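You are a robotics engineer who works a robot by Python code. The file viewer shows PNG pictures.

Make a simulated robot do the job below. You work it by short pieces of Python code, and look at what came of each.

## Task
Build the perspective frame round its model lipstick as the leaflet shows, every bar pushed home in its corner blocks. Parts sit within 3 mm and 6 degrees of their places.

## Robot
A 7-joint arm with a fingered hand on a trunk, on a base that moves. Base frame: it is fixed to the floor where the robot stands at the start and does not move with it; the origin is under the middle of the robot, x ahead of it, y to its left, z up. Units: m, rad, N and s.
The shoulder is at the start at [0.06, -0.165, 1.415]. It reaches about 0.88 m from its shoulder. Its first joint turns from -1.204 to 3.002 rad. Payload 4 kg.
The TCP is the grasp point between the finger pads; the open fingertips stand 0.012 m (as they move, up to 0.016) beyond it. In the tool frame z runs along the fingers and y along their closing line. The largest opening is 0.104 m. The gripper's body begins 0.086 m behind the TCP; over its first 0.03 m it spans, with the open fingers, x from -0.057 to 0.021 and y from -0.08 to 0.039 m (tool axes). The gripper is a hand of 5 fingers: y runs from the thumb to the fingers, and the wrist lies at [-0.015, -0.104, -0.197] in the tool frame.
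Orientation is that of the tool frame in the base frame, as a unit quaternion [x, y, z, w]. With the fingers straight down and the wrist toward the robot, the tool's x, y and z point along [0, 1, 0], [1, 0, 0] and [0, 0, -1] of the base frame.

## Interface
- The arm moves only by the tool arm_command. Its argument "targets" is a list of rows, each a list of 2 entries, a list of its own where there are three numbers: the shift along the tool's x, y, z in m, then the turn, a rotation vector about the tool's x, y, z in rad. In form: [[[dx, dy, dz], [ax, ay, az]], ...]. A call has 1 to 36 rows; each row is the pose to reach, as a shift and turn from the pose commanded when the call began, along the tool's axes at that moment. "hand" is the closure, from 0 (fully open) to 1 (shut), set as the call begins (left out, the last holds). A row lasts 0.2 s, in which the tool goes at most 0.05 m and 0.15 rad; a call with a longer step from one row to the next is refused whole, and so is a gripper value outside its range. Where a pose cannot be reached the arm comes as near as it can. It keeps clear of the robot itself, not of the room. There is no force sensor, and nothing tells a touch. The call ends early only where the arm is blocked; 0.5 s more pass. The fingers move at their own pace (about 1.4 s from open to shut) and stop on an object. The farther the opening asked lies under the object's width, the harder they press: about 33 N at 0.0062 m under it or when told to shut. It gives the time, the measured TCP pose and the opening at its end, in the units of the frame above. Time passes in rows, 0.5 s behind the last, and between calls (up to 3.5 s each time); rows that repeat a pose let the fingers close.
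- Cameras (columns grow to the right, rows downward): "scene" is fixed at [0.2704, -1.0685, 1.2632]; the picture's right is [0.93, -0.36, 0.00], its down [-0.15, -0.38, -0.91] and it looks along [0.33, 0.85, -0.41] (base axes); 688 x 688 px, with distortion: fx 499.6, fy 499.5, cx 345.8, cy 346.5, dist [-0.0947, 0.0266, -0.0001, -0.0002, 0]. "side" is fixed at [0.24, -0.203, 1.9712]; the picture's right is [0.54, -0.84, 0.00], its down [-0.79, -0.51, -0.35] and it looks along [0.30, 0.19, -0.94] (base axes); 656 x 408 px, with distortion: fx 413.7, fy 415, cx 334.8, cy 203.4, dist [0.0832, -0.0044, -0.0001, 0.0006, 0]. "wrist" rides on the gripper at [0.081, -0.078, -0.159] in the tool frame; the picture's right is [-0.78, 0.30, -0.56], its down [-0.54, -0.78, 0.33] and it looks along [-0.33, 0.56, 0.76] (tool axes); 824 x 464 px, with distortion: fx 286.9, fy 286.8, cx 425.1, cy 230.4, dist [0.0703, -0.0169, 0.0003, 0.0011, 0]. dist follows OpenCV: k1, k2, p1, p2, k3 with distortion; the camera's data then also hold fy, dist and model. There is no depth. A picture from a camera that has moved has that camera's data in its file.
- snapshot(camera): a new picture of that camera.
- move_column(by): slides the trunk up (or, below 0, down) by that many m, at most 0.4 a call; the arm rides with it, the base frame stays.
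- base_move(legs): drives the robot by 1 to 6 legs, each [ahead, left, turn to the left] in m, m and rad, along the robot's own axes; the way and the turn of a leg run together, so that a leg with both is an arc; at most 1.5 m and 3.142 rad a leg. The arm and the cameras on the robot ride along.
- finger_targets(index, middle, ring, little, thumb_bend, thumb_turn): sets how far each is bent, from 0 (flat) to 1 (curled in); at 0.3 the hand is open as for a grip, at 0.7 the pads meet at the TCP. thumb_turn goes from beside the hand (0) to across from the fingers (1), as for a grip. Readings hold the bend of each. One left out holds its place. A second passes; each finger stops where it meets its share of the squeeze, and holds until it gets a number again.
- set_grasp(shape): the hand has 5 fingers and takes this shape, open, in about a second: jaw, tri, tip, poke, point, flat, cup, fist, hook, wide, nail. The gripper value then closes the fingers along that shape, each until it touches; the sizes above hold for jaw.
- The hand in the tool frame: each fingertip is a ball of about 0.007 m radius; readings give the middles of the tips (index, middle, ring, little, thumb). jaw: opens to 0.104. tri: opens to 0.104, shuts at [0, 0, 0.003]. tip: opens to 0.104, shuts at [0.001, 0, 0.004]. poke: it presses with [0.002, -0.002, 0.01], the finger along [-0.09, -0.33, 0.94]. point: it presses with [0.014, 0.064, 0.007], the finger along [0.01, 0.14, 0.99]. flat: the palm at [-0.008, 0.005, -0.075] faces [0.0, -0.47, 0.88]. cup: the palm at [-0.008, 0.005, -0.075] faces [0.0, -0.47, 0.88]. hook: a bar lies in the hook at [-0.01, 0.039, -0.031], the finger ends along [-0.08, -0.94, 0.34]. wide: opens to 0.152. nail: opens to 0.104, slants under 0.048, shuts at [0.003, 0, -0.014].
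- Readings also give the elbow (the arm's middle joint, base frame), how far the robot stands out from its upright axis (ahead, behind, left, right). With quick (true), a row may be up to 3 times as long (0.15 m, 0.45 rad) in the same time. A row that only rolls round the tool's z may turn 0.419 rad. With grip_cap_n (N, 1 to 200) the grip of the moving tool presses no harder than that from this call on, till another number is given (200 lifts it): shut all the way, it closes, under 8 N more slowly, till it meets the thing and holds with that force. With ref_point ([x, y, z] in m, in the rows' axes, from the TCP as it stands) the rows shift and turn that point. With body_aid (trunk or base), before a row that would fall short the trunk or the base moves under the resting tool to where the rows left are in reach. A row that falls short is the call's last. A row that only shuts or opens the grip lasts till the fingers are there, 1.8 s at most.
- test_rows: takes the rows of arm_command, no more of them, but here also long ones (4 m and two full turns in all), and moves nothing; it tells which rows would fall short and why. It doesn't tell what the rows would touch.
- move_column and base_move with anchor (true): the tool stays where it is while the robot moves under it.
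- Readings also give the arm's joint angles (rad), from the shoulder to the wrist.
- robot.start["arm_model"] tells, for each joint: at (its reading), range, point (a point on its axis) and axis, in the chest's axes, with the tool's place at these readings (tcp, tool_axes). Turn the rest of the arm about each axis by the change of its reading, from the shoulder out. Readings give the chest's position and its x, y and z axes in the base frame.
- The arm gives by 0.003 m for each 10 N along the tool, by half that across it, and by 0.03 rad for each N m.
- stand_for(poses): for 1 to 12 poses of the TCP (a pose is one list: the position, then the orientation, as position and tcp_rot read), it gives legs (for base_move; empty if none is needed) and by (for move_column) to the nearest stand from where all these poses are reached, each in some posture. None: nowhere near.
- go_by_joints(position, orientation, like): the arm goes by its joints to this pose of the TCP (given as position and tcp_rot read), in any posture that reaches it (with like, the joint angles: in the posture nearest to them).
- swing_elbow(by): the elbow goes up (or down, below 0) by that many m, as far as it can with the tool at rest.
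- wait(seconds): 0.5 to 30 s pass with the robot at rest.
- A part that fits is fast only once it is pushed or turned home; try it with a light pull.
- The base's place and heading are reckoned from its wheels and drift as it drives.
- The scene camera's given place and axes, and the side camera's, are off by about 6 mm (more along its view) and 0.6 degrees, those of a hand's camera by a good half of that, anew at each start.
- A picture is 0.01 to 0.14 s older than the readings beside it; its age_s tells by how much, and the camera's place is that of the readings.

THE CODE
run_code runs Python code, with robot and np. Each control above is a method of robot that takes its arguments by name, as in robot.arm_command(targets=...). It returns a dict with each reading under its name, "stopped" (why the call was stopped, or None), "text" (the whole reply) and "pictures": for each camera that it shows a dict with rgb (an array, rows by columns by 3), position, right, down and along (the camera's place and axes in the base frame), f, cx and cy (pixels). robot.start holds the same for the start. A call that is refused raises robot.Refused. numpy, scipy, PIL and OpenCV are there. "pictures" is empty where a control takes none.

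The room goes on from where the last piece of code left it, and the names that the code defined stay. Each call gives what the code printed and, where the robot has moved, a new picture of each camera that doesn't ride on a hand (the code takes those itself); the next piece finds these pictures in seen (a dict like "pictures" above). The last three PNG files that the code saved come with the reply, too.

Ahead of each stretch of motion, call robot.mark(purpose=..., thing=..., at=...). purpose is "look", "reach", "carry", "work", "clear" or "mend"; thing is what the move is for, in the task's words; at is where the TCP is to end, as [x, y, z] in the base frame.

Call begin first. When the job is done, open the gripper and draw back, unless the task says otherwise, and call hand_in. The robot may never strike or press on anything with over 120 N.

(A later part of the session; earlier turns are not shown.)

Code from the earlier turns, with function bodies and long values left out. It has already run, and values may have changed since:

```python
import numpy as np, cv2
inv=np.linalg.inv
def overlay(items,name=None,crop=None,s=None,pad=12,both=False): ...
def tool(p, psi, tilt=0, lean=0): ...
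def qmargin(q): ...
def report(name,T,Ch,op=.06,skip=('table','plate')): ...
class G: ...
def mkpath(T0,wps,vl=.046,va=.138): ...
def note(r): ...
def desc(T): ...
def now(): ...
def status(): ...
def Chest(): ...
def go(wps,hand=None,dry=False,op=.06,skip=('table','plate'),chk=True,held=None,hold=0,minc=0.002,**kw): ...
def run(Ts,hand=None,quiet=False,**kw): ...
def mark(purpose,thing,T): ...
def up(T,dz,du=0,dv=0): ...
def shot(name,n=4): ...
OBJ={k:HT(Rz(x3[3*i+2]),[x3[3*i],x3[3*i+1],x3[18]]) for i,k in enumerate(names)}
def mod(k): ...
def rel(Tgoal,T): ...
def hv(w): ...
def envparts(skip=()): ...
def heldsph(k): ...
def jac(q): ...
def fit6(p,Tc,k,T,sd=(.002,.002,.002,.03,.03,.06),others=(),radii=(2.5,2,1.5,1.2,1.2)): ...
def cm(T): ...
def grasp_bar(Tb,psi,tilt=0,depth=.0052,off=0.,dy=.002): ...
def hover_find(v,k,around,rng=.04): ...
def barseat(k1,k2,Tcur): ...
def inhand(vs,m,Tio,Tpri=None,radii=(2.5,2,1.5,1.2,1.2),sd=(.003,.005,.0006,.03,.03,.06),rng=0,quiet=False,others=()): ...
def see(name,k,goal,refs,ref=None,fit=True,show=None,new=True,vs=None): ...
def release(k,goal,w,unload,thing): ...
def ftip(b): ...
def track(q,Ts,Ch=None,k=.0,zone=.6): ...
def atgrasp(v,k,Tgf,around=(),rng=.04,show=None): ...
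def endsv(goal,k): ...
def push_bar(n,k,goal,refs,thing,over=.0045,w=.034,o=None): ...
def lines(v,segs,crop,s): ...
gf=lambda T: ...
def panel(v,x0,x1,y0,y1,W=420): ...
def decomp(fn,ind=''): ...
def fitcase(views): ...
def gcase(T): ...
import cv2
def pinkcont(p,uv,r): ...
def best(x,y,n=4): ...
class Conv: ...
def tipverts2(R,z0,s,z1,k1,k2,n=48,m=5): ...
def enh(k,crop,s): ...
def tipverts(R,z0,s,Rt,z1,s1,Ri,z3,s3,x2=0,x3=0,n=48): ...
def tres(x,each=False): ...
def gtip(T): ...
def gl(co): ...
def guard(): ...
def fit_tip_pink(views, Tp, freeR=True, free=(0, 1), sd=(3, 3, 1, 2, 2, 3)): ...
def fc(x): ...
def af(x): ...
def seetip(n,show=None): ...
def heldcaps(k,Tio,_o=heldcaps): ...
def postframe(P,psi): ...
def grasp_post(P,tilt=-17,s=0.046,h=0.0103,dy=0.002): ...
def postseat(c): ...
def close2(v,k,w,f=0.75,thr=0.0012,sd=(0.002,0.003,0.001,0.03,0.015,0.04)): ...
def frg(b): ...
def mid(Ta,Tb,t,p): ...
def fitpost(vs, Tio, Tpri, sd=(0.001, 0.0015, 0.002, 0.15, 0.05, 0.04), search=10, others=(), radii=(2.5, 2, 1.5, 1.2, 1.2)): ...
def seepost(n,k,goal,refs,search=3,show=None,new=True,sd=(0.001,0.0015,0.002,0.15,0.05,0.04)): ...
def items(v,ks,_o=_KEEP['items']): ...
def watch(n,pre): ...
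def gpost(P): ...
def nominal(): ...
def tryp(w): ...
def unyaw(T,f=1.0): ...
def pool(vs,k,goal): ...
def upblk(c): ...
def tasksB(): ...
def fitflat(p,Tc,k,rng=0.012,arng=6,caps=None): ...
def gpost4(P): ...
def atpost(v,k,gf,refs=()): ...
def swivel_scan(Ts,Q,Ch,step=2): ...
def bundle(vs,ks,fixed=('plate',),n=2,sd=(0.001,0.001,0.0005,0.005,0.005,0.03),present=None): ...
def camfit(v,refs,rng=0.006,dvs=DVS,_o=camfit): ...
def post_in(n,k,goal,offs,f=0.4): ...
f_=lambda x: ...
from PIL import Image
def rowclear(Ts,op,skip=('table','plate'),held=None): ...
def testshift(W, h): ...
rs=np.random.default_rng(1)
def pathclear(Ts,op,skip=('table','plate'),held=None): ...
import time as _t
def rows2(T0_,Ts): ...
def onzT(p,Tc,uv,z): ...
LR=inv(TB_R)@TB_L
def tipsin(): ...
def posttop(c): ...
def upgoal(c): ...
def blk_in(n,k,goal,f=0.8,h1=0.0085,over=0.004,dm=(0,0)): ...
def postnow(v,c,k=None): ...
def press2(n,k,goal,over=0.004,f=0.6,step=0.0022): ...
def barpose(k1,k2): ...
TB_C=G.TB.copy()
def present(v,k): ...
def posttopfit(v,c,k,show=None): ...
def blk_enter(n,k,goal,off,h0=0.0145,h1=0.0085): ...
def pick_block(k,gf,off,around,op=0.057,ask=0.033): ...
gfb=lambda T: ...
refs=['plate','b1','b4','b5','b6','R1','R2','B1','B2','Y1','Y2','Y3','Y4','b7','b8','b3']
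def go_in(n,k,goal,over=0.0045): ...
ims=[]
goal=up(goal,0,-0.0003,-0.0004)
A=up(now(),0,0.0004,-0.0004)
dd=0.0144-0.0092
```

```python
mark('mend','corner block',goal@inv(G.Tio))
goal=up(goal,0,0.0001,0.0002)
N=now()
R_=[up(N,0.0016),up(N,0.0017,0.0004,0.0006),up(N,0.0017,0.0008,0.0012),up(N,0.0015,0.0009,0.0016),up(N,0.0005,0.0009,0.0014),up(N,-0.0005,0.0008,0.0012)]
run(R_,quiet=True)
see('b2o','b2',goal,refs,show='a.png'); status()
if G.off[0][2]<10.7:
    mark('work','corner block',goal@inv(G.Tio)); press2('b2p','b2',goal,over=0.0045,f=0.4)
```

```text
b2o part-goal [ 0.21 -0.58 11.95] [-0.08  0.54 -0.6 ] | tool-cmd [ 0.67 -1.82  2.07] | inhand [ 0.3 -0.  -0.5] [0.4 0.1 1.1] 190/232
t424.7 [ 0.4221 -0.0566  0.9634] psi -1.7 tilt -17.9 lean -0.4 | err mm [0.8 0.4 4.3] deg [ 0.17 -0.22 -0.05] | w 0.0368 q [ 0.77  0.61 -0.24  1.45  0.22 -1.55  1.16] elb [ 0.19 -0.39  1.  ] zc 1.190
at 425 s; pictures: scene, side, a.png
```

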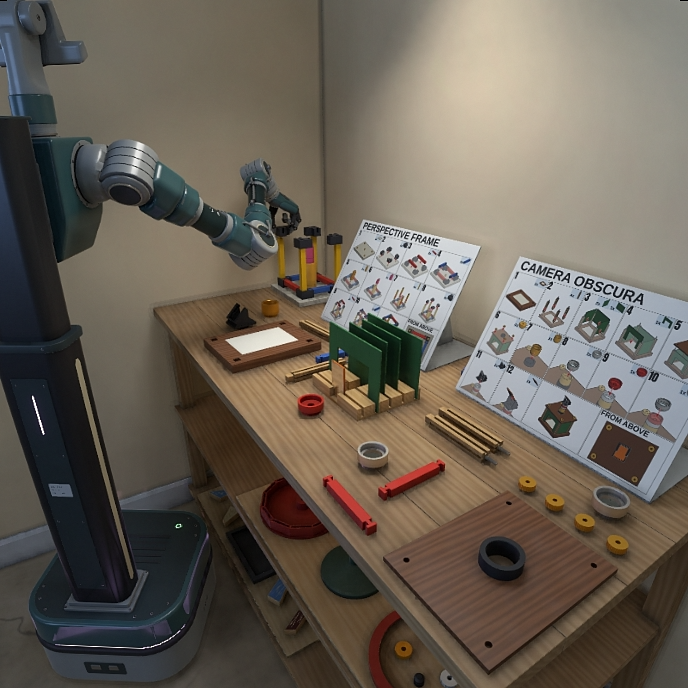

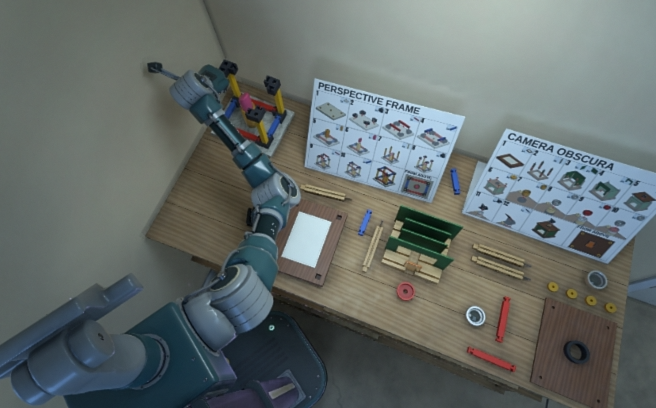

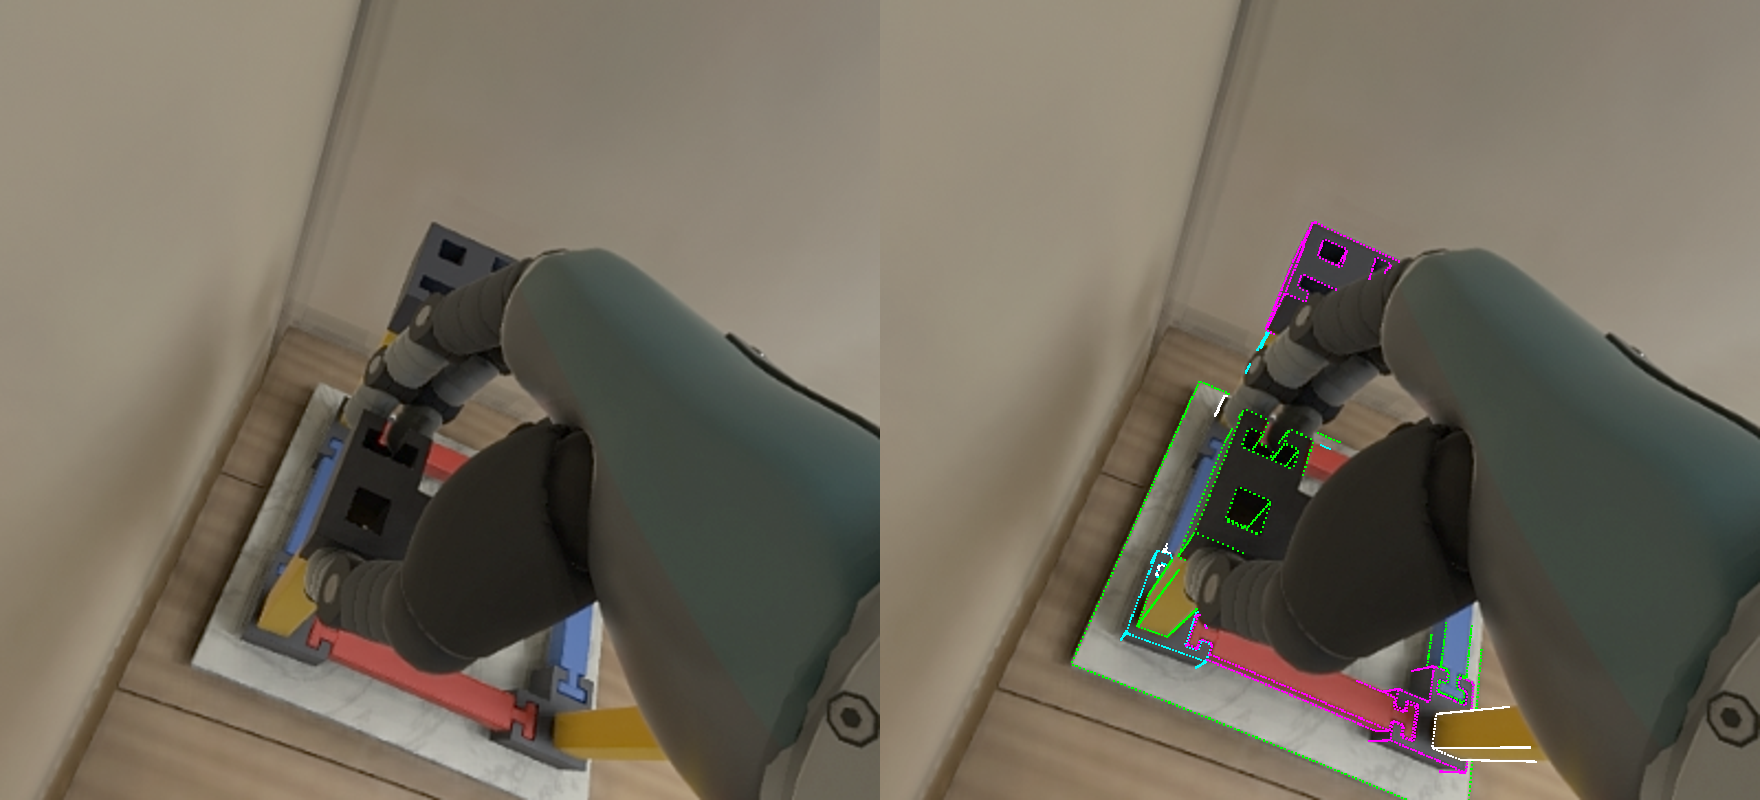

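```python
ims=[]
for v in ('b2l','b2m','b2n','b2o'):
    a=G.pics[v]['rgb'][275:355,365:435].astype(float)
    a=np.clip(255*(a/140)**0.6,0,255).astype(np.uint8)
    ims.append(cv2.resize(a,None,fx=6.5,fy=6.5,interpolation=cv2.INTER_CUBIC))
Image.fromarray(np.hstack(ims)).save('a.png')
g0=upgoal('FL'); Tio_=G.Tio.copy()
for v in ('b2b','b2l','b2m','b2n','b2o'):
    see(v,'b2',g0,refs,new=False); posttopfit(v,'FL','b2')
print(mod('b2').par(), mod('Y4').par())
```

```text
b2b part-goal [-0.55  0.53 15.53] [ 0.33 -0.33 -0.23] | tool-cmd [ 1.28 -0.92 -1.89] | inhand [-0.  -0.  -0.1] [-0.2  0.6  0.4] 185/230
  post FL top moved [-1.14  0.01  0.  ] sd deg [0.14 0.29 0.57] 157 184
  b2l part-goal [-0.6   0.8  12.03] [-1.44  0.96 -0.53] | tool-cmd [ 1.65 -0.35  0.29] | inhand [ 0.5 -0.2 -0.7] [ 0.8 -1.3  1.1] 170/234
  post FL top moved [-1.07 -0.25  0.  ] sd deg [0.15 0.29 0.57] 153 183
  b2m part-goal [-1.81 -0.21 14.39] [ 0.44  0.56 -0.51] | tool-cmd [ 0.11 -0.53 -0.97] | inhand [ 0.2 -0.1 -0.3] [0.5 0.7 1. ] 184/230
  post FL top moved [-1.36  0.02 -0.  ] sd deg [0.13 0.29 0.55] 156 179
  b2n part-goal [-1.04 -1.24 11.84] [ 0.15  0.32 -0.59] | tool-cmd [ 0.29 -1.1   1.69] | inhand [ 0.2  0.  -0.4] [0.4 0.3 1. ] 189/232
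  post FL top moved [-1.28 -0.03  0.  ] sd deg [0.12 0.29 0.53] 164 185
  b2o part-goal [ 0.01 -0.78 11.95] [-0.08  0.54 -0.6 ] | tool-cmd [ 0.67 -1.82  2.07] | inhand [ 0.3 -0.  -0.5] [0.4 0.1 1.1] 190/232
  post FL top moved [-1.1   0.53 -0.  ] sd deg [0.11 0.27 0.51] 171 183
{'a': np.float64(11.92), 'L': np.float64(29.91), 'H': np.float64(25.75), 'h': np.float64(5.25), 's0': np.float64(17.59), 's1': np.float64(24.43), 'tw': np.float64(8.4), 'nw': np.float64(3.47), 'd': np.float64(16.13), 'rr': np.float64(0.31)} {'b': np.float64(64.59), 'e': np.float64(76.31), 'w': np.float64(7.8), 't': np.float64(4.5), 'rr': np.float64(0.1)}
at 425 s; pictures: a.png
```

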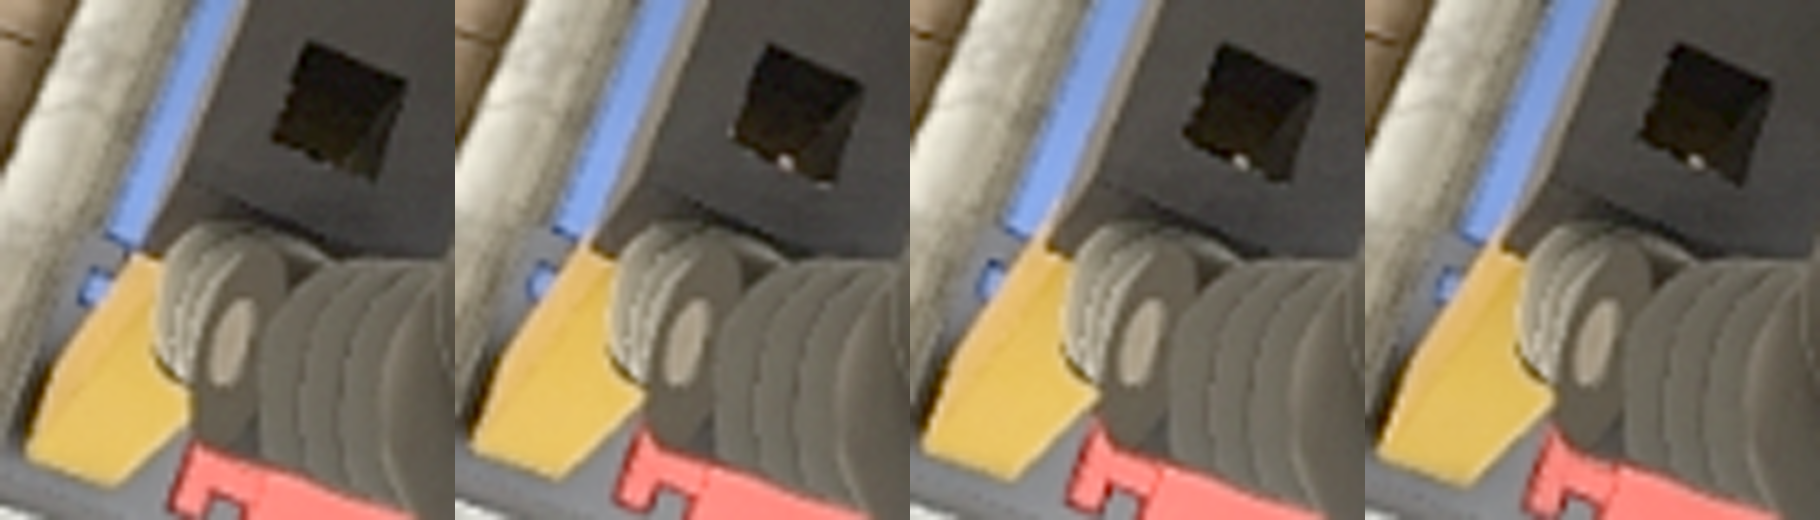

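```python
goal=upgoal('FL')
N=now(); A=up(N,0.0045,-0.0002,-0.0002)
run([up(N,0.003),up(A,0.0012),up(A,0.0004),A],quiet=True)
see('b2q','b2',goal,refs,show='a.png'); status(); posttopfit('b2q','FL','b2');
```

```text
b2q part-goal [-0.68 -0.56 12.79] [ 0.47  0.59 -0.58] | tool-cmd [ 0.26 -1.53 -1.38] | inhand [ 0.2 -0.1 -0.3] [0.5 0.7 1. ] 187/230
t425.9 [ 0.4218 -0.0579  0.9654] psi -1.7 tilt -17.9 lean -0.4 | err mm [ 0.7 -0.7  1.8] deg [ 0.17 -0.22 -0.05] | w 0.0368 q [ 0.77  0.61 -0.24  1.45  0.22 -1.56  1.16] elb [ 0.19 -0.39  1.  ] zc 1.190 
  post FL top moved [-1.2   0.05  0.01] sd deg [0.12 0.28 0.53] 168 184
at 426 s; pictures: scene, side, a.png
```

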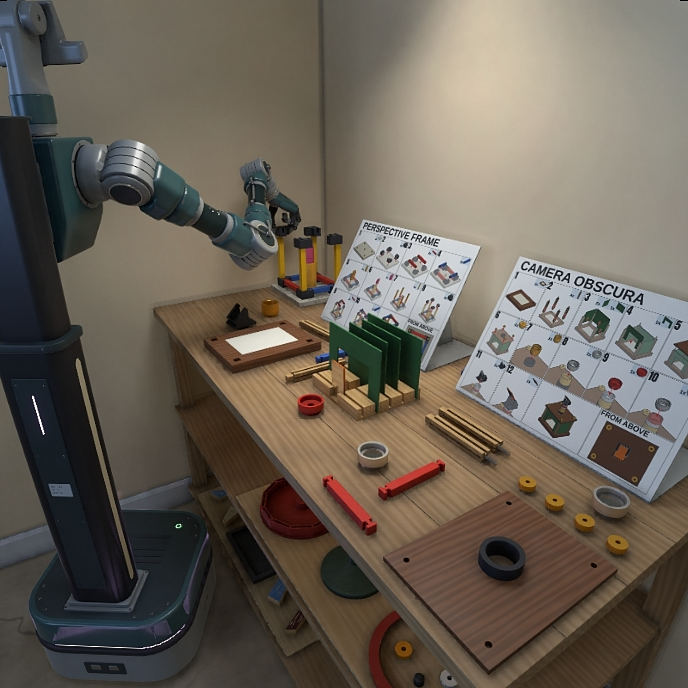

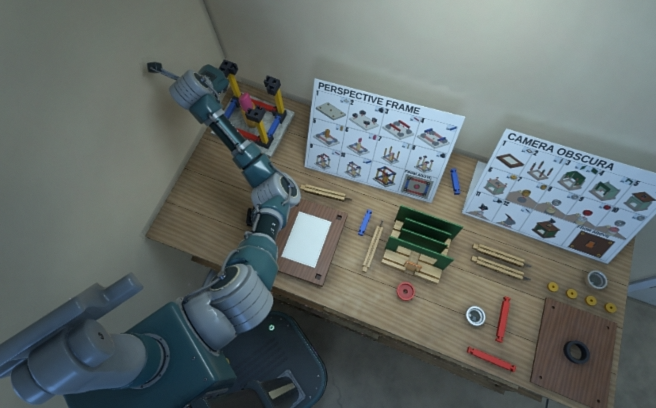

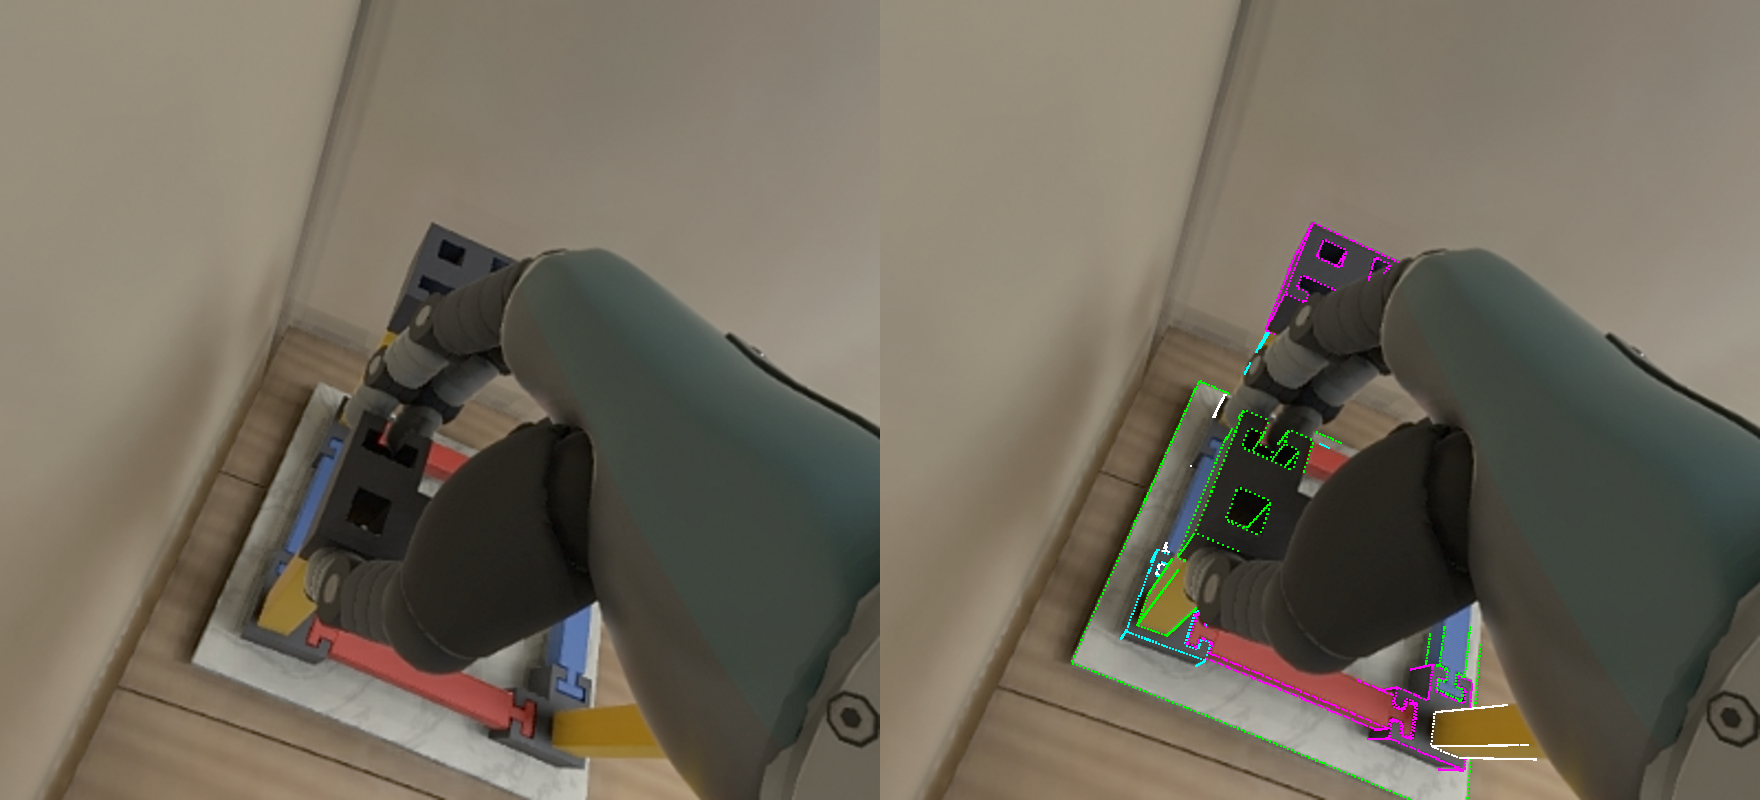

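```python
A=up(now(),-0.0002,0.0005,0.0005)
run([A,A],quiet=True)
see('b2r','b2',goal,refs); status()
e=G.off[0]
if abs(e[:2]).max()<0.55:
    A=now(); dd=e[2]/1000-0.0095
    run([up(A,-dd*x) for x in (0.25,0.5,0.75,1)],quiet=True)
    see('b2s','b2',goal,refs,show='a.png'); status()
    if G.off[0][2]<10.9:
        mark('work','corner block',goal@inv(G.Tio)); press2('b2p','b2',goal,over=0.0045,f=0.4)
```

```text
b2r part-goal [ 0.28  0.11 12.22] [ 0.46  0.23 -0.55] | tool-cmd [ 0.47 -1.32 -1.46] | inhand [ 0.1  0.  -0.1] [0.1 0.7 0.9] 191/230
t426.4 [ 0.4214 -0.0579  0.9646] psi -1.7 tilt -18.0 lean -0.2 | err mm [-0.2 -1.2  1.2] deg [ 0.28  0.01 -0.02] | w 0.0368 q [ 0.77  0.6  -0.24  1.45  0.22 -1.56  1.16] elb [ 0.19 -0.39  1.  ] zc 1.190 
  b2s part-goal [ 0.86 -0.66 10.13] [ 0.51  0.4  -0.55] | tool-cmd [ 1.16 -2.12 -0.98] | inhand [ 0.2 -0.  -0.2] [0.3 0.8 0.9] 184/230
t427.6 [ 0.4229 -0.0585  0.962 ] psi -1.8 tilt -18.0 lean -0.3 | err mm [ 1.3 -1.8  1.3] deg [ 0.28 -0.14 -0.11] | w 0.0368 q [ 0.77  0.61 -0.24  1.45  0.22 -1.55  1.16] elb [ 0.18 -0.39  1.  ] zc 1.190 
  b2p part-goal [-0.4  -0.18  0.22] [-0.01  0.36 -0.7 ] | tool-cmd [ 0.26 -1.9   3.04] | inhand [ 0.5 -0.  -0.9] [0.5 0.1 1.1] 191/227
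t429.4 [ 0.4217 -0.058   0.9507] psi -1.6 tilt -18.0 lean -0.4 | err mm [ 0.5 -1.6  4.6] deg [ 0.34 -0.25  0.03] | w 0.0368 q [ 0.74  0.6  -0.24  1.44  0.21 -1.52  1.17] elb [ 0.18 -0.39  1.  ] zc 1.190
at 429 s; pictures: scene, side, a.png
```

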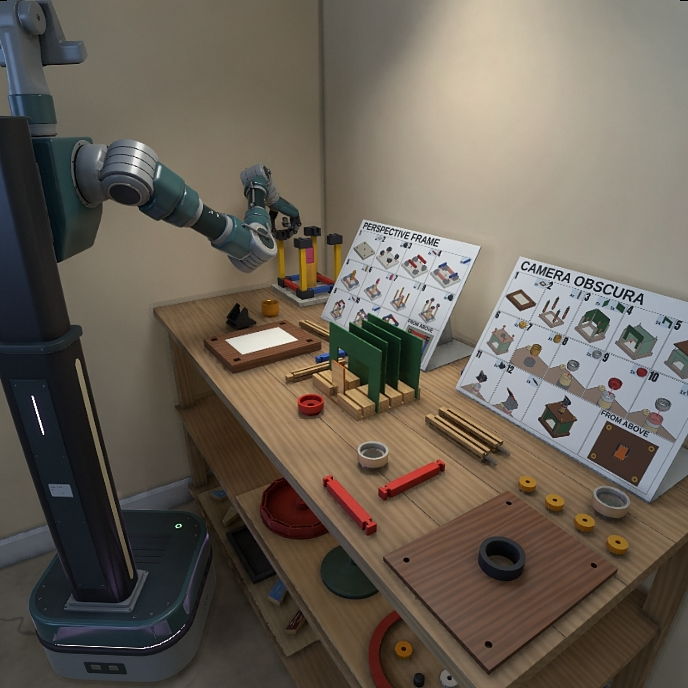

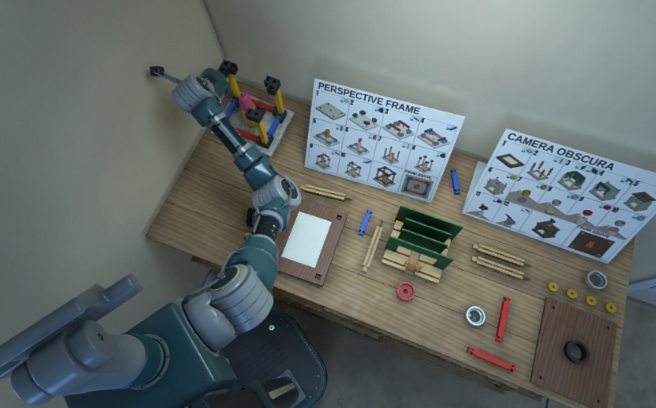

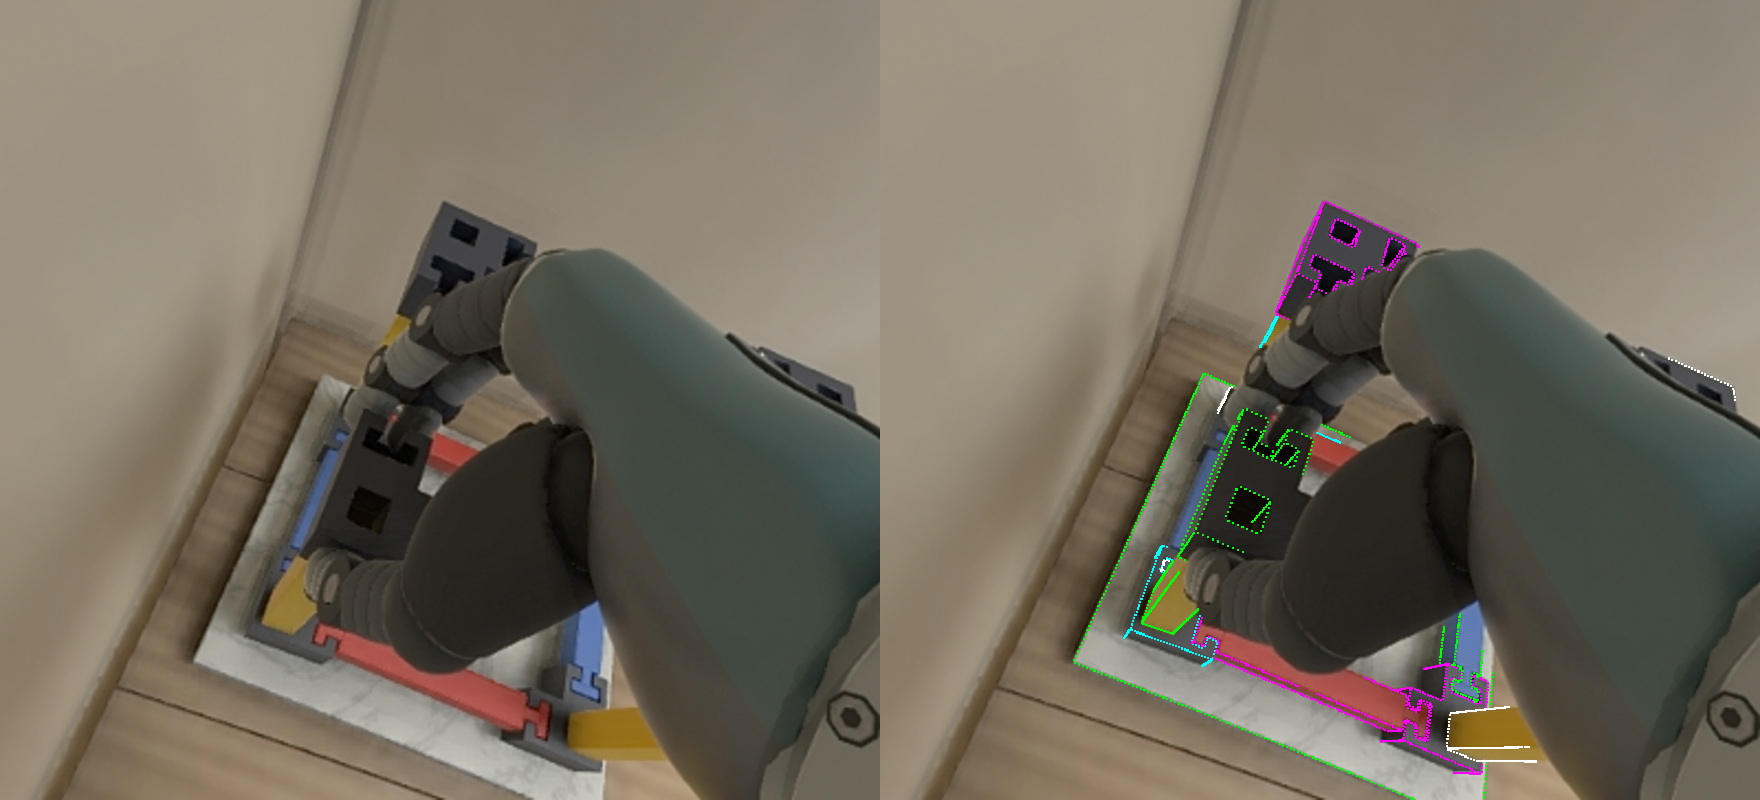

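```python
release('b2',goal,0.058,0.004,'corner block'); status()
p=shot('b2rel')
st=camfit('b2rel',refs); Tc=st[0]['Tc']
T,its=fit6(p,Tc,'b2',OBJ['b2']); overlay(its,'a.png',s=3,pad=50,both=True)
envparts(skip=('tip','case'))
print(mod('R3').par(),mod('B3').par())
TB_CR=TB_C@inv(LR)
G.TB=TB_CR; N=now(); Ch=Chest()
gfb=lambda T: grasp_bar(T,-88,-12)
Tg=gfb(OBJ['R4']); print(desc(Tg)); Hh=up(Tg,0.055)
report('R4',Tg,Ch,0.034,skip=('table','plate','o_R4'))
W=[(up(N,0.048,0,0),0.018,0.6),(tool([.37,-.25,1.0],-6,-12),0.08,1),(tool([.32,-.50,.935],-20,-10),0.1,1),(tool([.26,-.78,.945],-50,-12),0.1,1),(up(Tg,0.10,0.01,0.03),0.05,1),(Hh,0,0.5)]
Ts=go(W,dry=True,op=0.05,skip=('table','plate','o_b2','o_b2y'))
rowclear(Ts,0.05)
Q=track(G.q,Ts,Ch); swivel_scan(Ts[::2],Q[::2],Ch)
```

```text
t430.5 [ 0.421  -0.0567  0.9511] psi -1.7 tilt -18.1 lean -0.1 | err mm [-0.2 -0.3  1. ] deg [ 0.37  0.08 -0.01] | w 0.0533 q [ 0.75  0.6  -0.24  1.45  0.21 -1.53  1.17] elb [ 0.18 -0.39  1.  ] zc 1.191 
  fit6 b2 [ 0.01 -0.27  0.36] [ 0.04  0.16 -0.58] sd [0.08 0.23 0.46] 233 205
{'b': np.float64(49.55), 'n': np.float64(56.04), 'e': np.float64(61.74), 'w': np.float64(7.94), 'nw': np.float64(2.98), 'H': np.float64(15.57), 'rr': np.float64(1.12), 'hw': np.float64(7.7)} {'b': np.float64(29.5), 'n': np.float64(36.05), 'e': np.float64(41.75), 'w': np.float64(7.94), 'nw': np.float64(2.98), 'H': np.float64(15.57), 'rr': np.float64(1.12), 'hw': np.float64(7.7)}
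[ 0.1472 -1.0623  0.7738] psi -87.9 tilt -12.0 lean 0.0
R4 D0.570 [('lens', 0.012), ('o_R3', 0.054)]  | q6+1 sw -50..120 best -40 [-0.9  0.2  1.7  1.2 -2.7  1.  -2.1] c0.11 | q6-1 sw -50..120 best -10 [-0.6  0.3  2.   1.2  0.2 -1.1  0.7] c0.10
  rows 28 hand [('green', 0.016), ('o_Y4', 0.019), ('wallL', 0.02)] arm [('wallL', 0.09)] marg 0.17 D 0.30..0.550 q2max 0.98 q6max -1.19 qend [-0.8  0.3  1.9  1.3  0.3 -1.2  0.8]
  test: every row is in reach
fingertips at the last pose, as now bent (base frame): [[0.621, -0.54, 0.825], [0.605, -0.545, 0.822], [0.567, -0.512, 0.881], [0.554, -0.513, 0.883], [0.595, -0.474, 0.825]]
    1 [ 0.4097 -0.0576  0.9647] psi -1.1 tilt -17.7 lean -0.2 [('o_b2y', -0.007)]
    21 [ 0.2177 -0.8839  0.9157] psi -65.6 tilt -12.0 lean -0.0 [('green', 0.016)]
   [ 0.41 -0.06  0.96] pred [ 0.18 -0.39  1.  ] worst 0.08 wallL [ 0.07 -0.26  0.97]
   [ 0.38 -0.18  1.  ] pred [ 0.19 -0.49  1.01] worst 0.071 holder [ 0.12 -0.37  0.94]
   [ 0.35 -0.36  0.97] pred [ 0.13 -0.63  0.98] worst 0.068 wood [ 0.1  -0.53  0.91]
   [ 0.31 -0.53  0.94] pred [-0.01 -0.69  0.94] worst 0.04 wood [ 0.   -0.57  0.88]
   [ 0.27 -0.71  0.94] pred [-0.1  -0.7   0.94] worst 0.044 wood [-0.01 -0.58  0.88]
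   [ 0.22 -0.88  0.92] pred [-0.13 -0.7   0.95] worst 0.064 wood [-0.03 -0.62  0.89]
   [ 0.16 -1.03  0.87] pred [-0.13 -0.72  0.96] worst 0.105 wood [ 0.   -0.65  0.92]
at 430 s; pictures: scene, side, a.png
```

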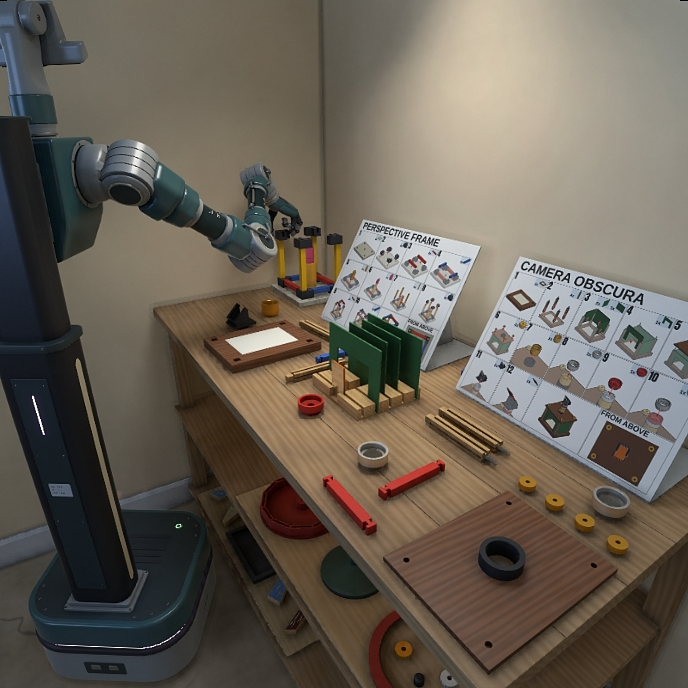

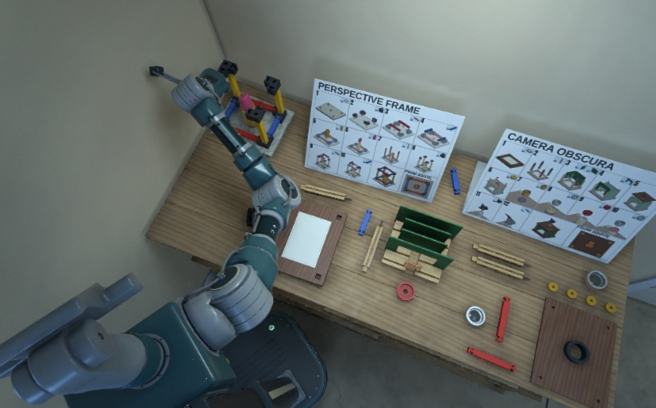

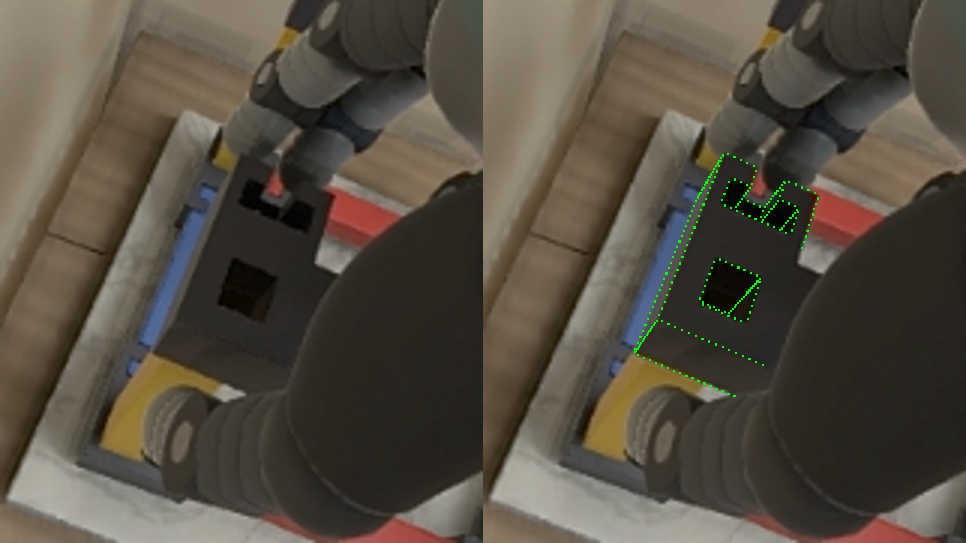

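```python
W=[(up(N,0.05,0,0),0.018,0.6),(tool([.37,-.25,1.002],-6,-13),0.08,1),(tool([.32,-.50,.938],-20,-10),0.1,1),(tool([.265,-.76,.948],-48,-12),0.1,1),(tool([.19,-.95,.935],-76,-12),0.06,1),(up(Tg,0.09,0.003,0.012),0.03,1),(Hh,0,0.5)]
mark('reach','red bar',Tg)
go(W,op=0.058,skip=('table','plate','o_b2','o_b2y'))
its=hover_find('r4h','R4',[],0.03)
overlay(its,'a.png',s=3,pad=50,both=True)
Image.fromarray(G.pics['r4h']['rgb']).save('b.png')
```

```text
rows 28 hand [('wallL', 0.02), ('o_Y4', 0.022), ('o_b7', 0.029)] arm [('wallL', 0.09)] marg 0.17 D 0.30..0.550 q2max 0.97 q6max -1.19 qend [-0.8  0.3  2.   1.3  0.3 -1.2  0.8]
t437.3 [ 0.1493 -1.0617  0.8284] psi -88.1 tilt -12.1 lean 0.4 | err mm [ 2.1  0.6 -0.4] deg [ 0.44 -0.07 -0.19] | w 0.0582 q [-0.72  0.28  1.97  1.32  0.3  -1.21  0.78] elb [-0.11 -0.72  0.95] zc 1.190 
   coarse [ 0.0003  0.0003 -0.6   ] score 0.68
   R4 moved [ 0.01 -0.01 -0.  ] [0.   0.   0.04] inl 234 263 tool-cmd [-1.8  3.4 -2.4]
at 437 s; pictures: scene, side, a.png, b.png
```

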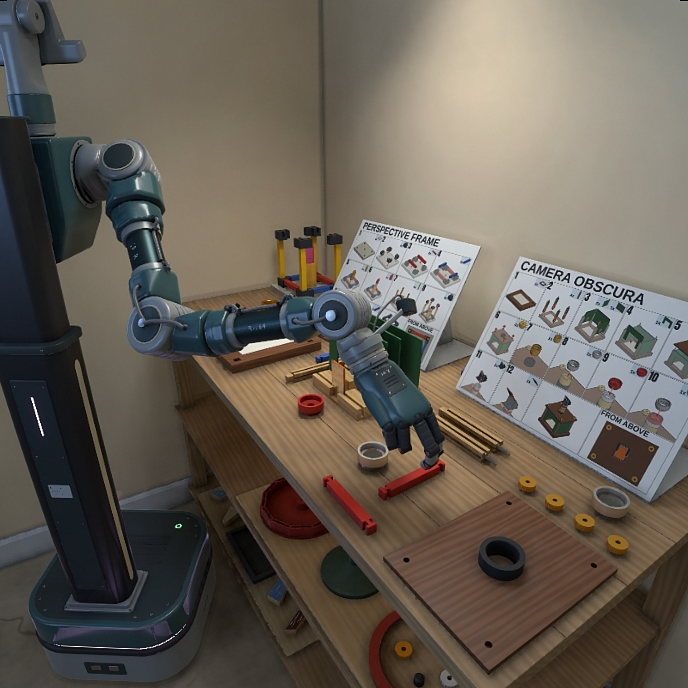

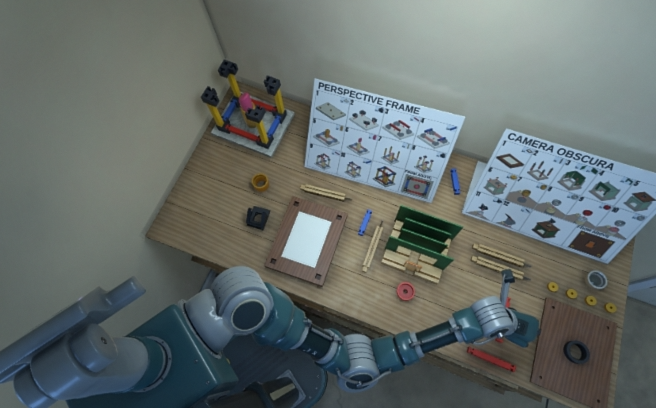

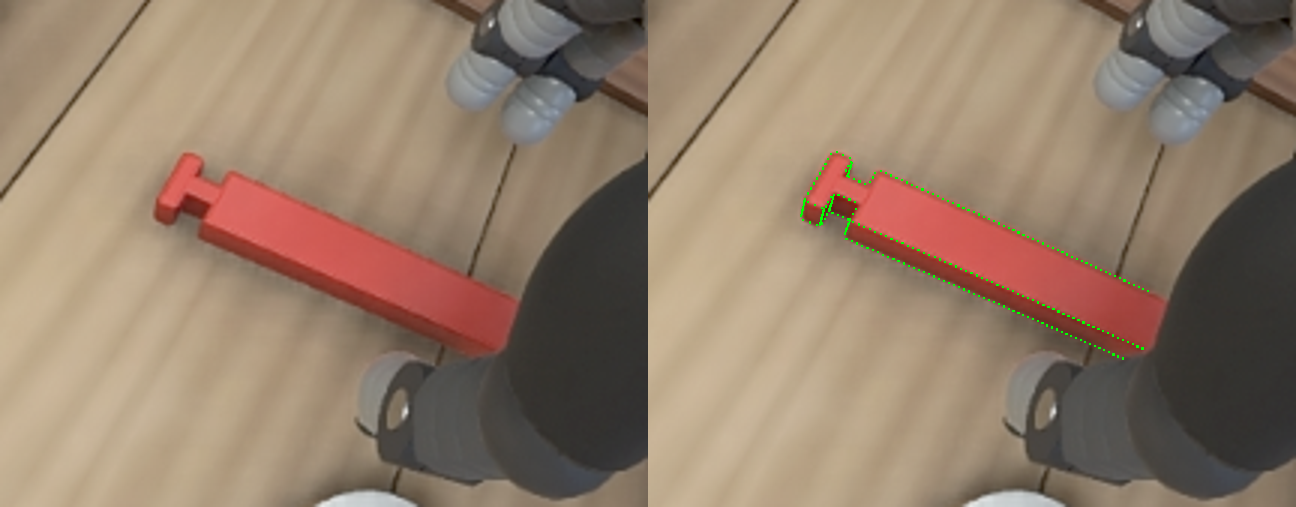

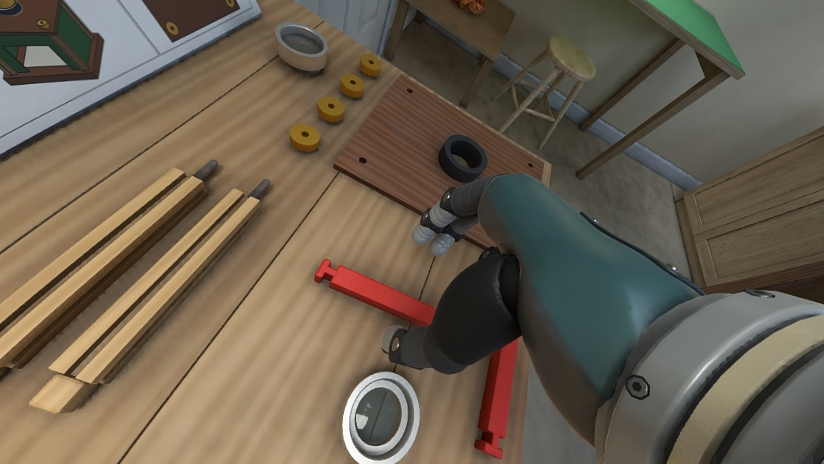

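```python
p=G.pics['r4h']; Tc=its[0]['Tc']
print('board',np.round(onzT(p,Tc,[(336,164),(410,206),(402,73)],G.zt+0.012),3))
def pick_bar(k,gf,off,around,op=0.032,ask=0.0062,minc=0.0):
    envparts(skip=('tip','case'))
    G.off0=np.array(off)/1000
    A=cm(gf(OBJ[k]))
    go([(up(A,0.02),0.01,0.5),(A,0,0.25)],hand=hv(op),op=op,skip=('table','plate','o_'+k),hold=1,minc=minc)
    ok=atgrasp(k+'g',k,gf,around,0.01,show='b.png')
    if not ok: print('check'); return False
    close2(k+'c',k,ask,thr=0.0016)
    note(robot.finger_targets(little=1.0)); status()
    shot(k+'f'); G.Tio,it=inhand(k+'f',mod(k),G.Tio,G.Tpri,sd=G.sd,rng=0.004)
    overlay(it,'a.png',s=4,pad=30,both=True); print(tipsin()); return True
gfb=lambda T: grasp_bar(T,-88,-11,depth=0.0056)
ok=pick_bar('R4',gfb,[-2.6,2.8,-2.6],[])
```

```text
board [[ 0.247 -1.155  0.772]
 [ 0.167 -1.153  0.772]
 [ 0.249 -1.333  0.772]]
  rows 5 hand [('lens', 0.016), ('o_R3', 0.058), ('wpost2', 0.105)] arm [('green', 0.103)] marg 0.44 D 0.55..0.569 q2max 0.29 q6max -1.08 qend [-0.7  0.3  1.9  1.2  0.3 -1.1  0.8]
t438.8 [ 0.1517 -1.0655  0.7735] psi -87.9 tilt -11.0 lean -0.0 | err mm [ 1.9 -0.4 -2.5] deg [-0.03  0.01 -0.05] | w 0.0330 q [-0.68  0.3   1.92  1.18  0.26 -1.08  0.78] elb [-0.1  -0.71  0.95] zc 1.190 
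  moved [-0.31 -4.32 -0.  ] [ 0.    0.   -0.09] 200/222 tool-cmd [-2.6   2.8  -2.67] to go (tool) [-0.4  4.3 -0.2] [ 0.  -0.2 -0.1]
  inhand ['R4c'] d mm [ 0.7  0.9 -0.7] deg [ 1.3 -0.  -3.3] sd [0.11 0.29 0.64] [0.37 0.56 0.28] 186 161 0.089
t440.7 [ 0.1514 -1.0691  0.7749] psi -87.5 tilt -11.1 lean 0.0 | err mm [ 1.8 -0.8 -1.2] deg [ 0.06 -0.3   0.16] | w 0.0120 q [-0.69  0.3   1.93  1.17  0.27 -1.07  0.77] elb [-0.11 -0.71  0.95] zc 1.190 
t441.7 [ 0.1514 -1.0691  0.7751] psi -87.5 tilt -11.2 lean 0.0 | err mm [ 1.8 -0.8 -1. ] deg [ 0.04 -0.42  0.16] | w 0.0114 q [-0.69  0.3   1.93  1.17  0.27 -1.07  0.77] elb [-0.11 -0.71  0.95] zc 1.190 
  inhand ['R4f'] d mm [-0.5  0.5 -0.4] deg [ 1.  -0.4  1.4] sd [0.12 0.3  0.64] [0.38 0.55 0.29] 181 164 0.095
[[10.4, -12.4, -3.7], [-12.2, -11.2, -8.0], [-0.3, 12.2, -5.0]]
at 442 s; pictures: scene, side, b.png, a.png
```

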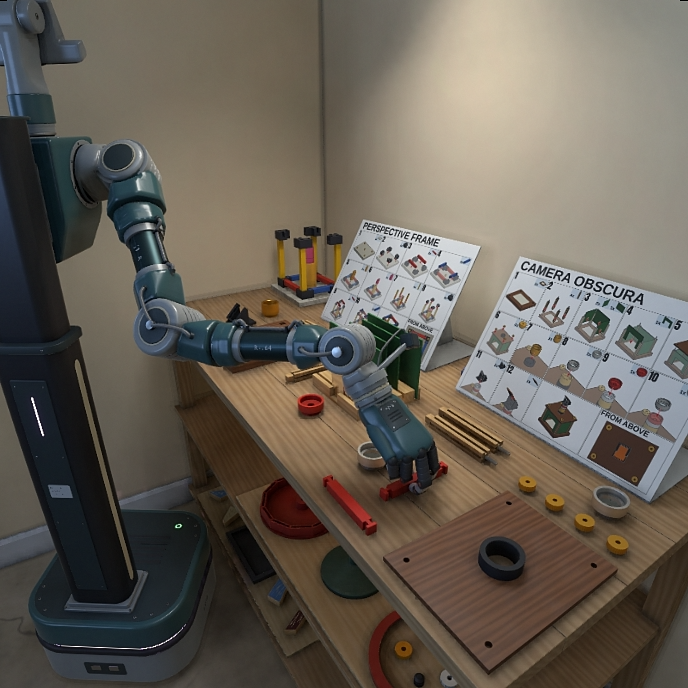

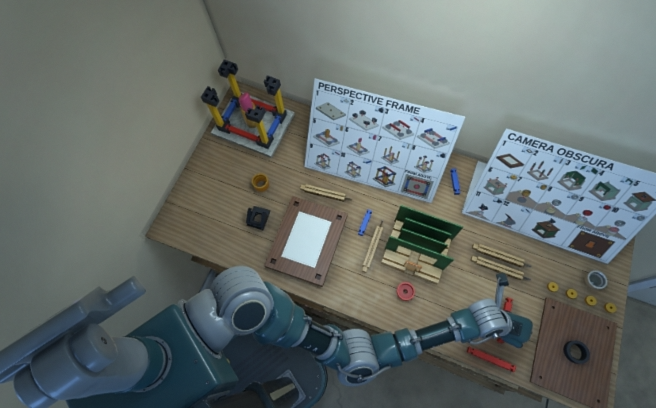

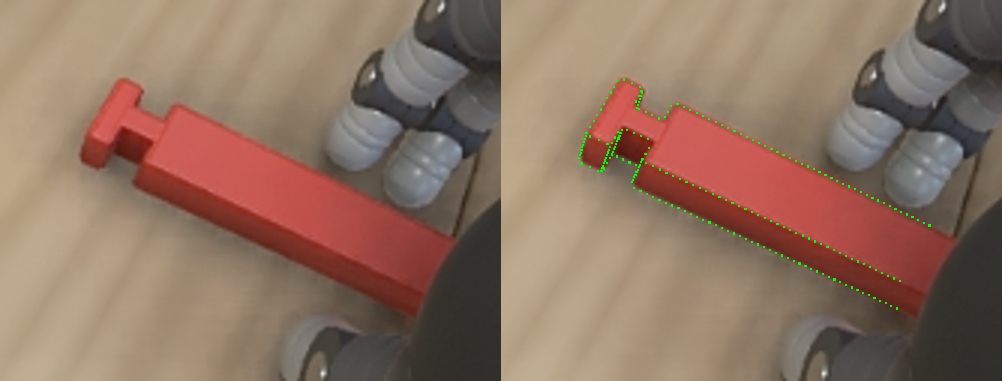

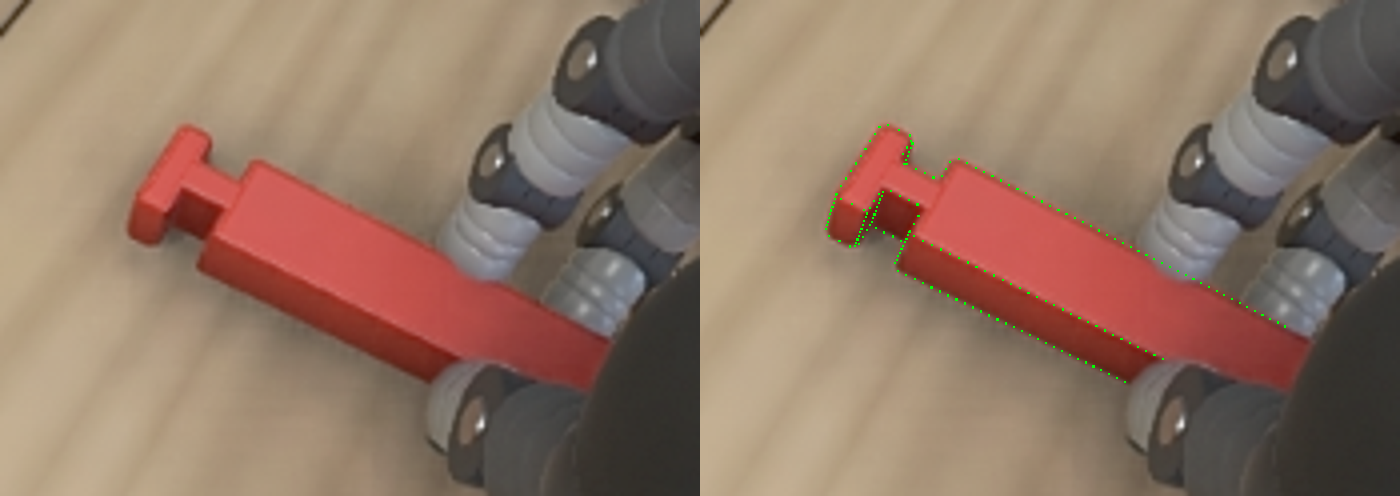

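```python
order=['b7rel','c0','b8a','b8rel','b3a','b3b','b3k','b3rel','b2a','b2q','b2rel']
first={'b7':'b7rel','b8':'b8rel','b3':'b3rel','b2':'b2rel'}
def present(v,k): return k not in first or order.index(v)>=order.index(first[k])
UP0={k:OBJ[k].copy() for k in first}
bundle(order,['b7','b8','b3','b2'],fixed=('plate','b1','b4','b5','b6','R1','R2','B1','B2','Y1','Y2','Y3','Y4'),n=2,sd=(0.001,0.001,0.0005,0.005,0.005,0.03),present=present)
UP={'FR':'b7','BL':'b8','BR':'b3','FL':'b2'}
for c,k_ in UP.items(): print(c,rel(upblk(c),OBJ[k_]))
envparts(skip=('tip','case'))
N=now(); Ch=Chest(); hs_=heldsph('R4'); sk=('table','plate','o_R4')
goal=barseat('b3','b8',tool([0,0,0],0,-11)@G.Tio); print(G.span,desc(goal@inv(G.Tio)))
Tp=LR@up(goal,0.024)@inv(G.Tio)
res=[]; t0_=_t.time()
for it in range(120):
    b=[rs.uniform(.24,.32),rs.uniform(-.76,-.68),rs.uniform(.935,.95),rs.uniform(-60,-25),-11]
    a=[rs.uniform(.29,.38),rs.uniform(-.52,-.42),rs.uniform(.91,.97),rs.uniform(-35,0),rs.uniform(-15,0)]
    W=[(up(N,0.10,0.0,0.01),0.05,0.8),(tool([.19,-.94,.94],-76,-11),0.06,1),(tool(b[:3],b[3],b[4]),0.1,1),(tool(a[:3],a[3],a[4]),0.1,1),(LR@tool([.44,-.27,1.003],-5,-11),0.05,1),(up(Tp,0.016),0.012,0.6),(Tp,0,0.3)]
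    Ts=mkpath(N,W)
    if len(Ts)>36: continue
    H=pathclear(Ts[2:-3],0.012,sk,hs_)
    if min(H.values())<0.017: continue
    Q=track(G.q,Ts,Ch)
    res.append((Q[:,1].max(),len(Ts),min(qmargin(q) for q in Q),b,a,W,Q[-1]))
    if _t.time()-t0_>25: break
res.sort(key=lambda r:r[0]); print(it,len(res))
for r in res[:5]+res[-2:]: print('%.2f'%r[0],r[1],'%.2f'%r[2],*[np.round(x,2) for x in r[3:5]],np.round(r[6],1))
```

```text
pass 0 [20125, 27381]
   b7 [-0.11 -0.12  0.23] [0.33 0.07 0.2 ] 1510 1841;   b8 [ 0.15  0.31 -0.14] [-0.18  0.1   0.8 ] 2123 2619;   b3 [ 0.26 -0.01 -0.15] [-0.15  0.07  0.27] 286 376;   b2 [-0.05  0.03  0.11] [-0.03  0.01 -0.61] 204 254;
pass 1 [20576, 27340]
   b7 [-0.06 -0.02  0.11] [ 0.04  0.01 -0.03] 1507 1841;   b8 [ 0.06  0.07 -0.  ] [0.   0.02 0.04] 2116 2619;   b3 [-0.   -0.06  0.03] [-0.06  0.03 -0.03] 287 376;   b2 [-0.03 -0.04  0.09] [-0.01  0.01  0.01] 204 254;
FR (array([0.18, 0.41, 0.72]), array([0.13, 0.09, 0.82]))
BL (array([-0.01,  0.05,  0.58]), array([-0.17,  0.12,  0.84]))
BR (array([0.37, 0.08, 0.22]), array([-0.22,  0.1 ,  0.25]))
FL (array([-0.06,  0.2 ,  0.6 ]), array([-0.04,  0.02, -0.6 ]))
0.11819242855151248 [ 0.5305 -0.1429  0.9561] psi -0.8 tilt -11.5 lean -1.2
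112 111
0.96 31 0.14 [  0.31  -0.73   0.94 -39.9  -11.  ] [  0.29  -0.42   0.91 -19.53 -13.09] [ 0.9  0.8 -0.2  1.1  0.3 -1.4  0.9]
0.98 30 0.24 [  0.27  -0.72   0.94 -31.97 -11.  ] [  0.35  -0.47   0.92 -21.2  -13.64] [ 0.9  0.8 -0.2  1.1  0.3 -1.4  0.9]
0.98 30 0.28 [  0.29  -0.76   0.94 -49.28 -11.  ] [  0.37  -0.45   0.91 -15.47  -8.48] [ 0.9  0.8 -0.2  1.1  0.3 -1.4  0.9]
0.98 30 0.22 [  0.27  -0.72   0.94 -35.72 -11.  ] [  0.34  -0.45   0.92 -20.28 -10.08] [ 0.9  0.8 -0.2  1.1  0.3 -1.4  0.9]
1.00 30 0.25 [  0.28  -0.7    0.95 -31.08 -11.  ] [  0.32  -0.49   0.92  -2.21 -14.01] [ 0.9  0.8 -0.3  1.1  0.3 -1.4  0.9]
2.31 30 0.13 [  0.26  -0.69   0.94 -55.68 -11.  ] [  0.33  -0.52   0.96 -23.85  -1.54] [-1.   2.3  0.4  1.1  1.6 -0.7  1.5]
2.31 30 0.11 [  0.28  -0.71   0.94 -43.58 -11.  ] [  0.31  -0.48   0.92 -30.7   -0.25] [-1.   2.3  0.4  1.1  1.6 -0.7  1.5]
at 442 s; pictures: none, as the robot has not moved
```

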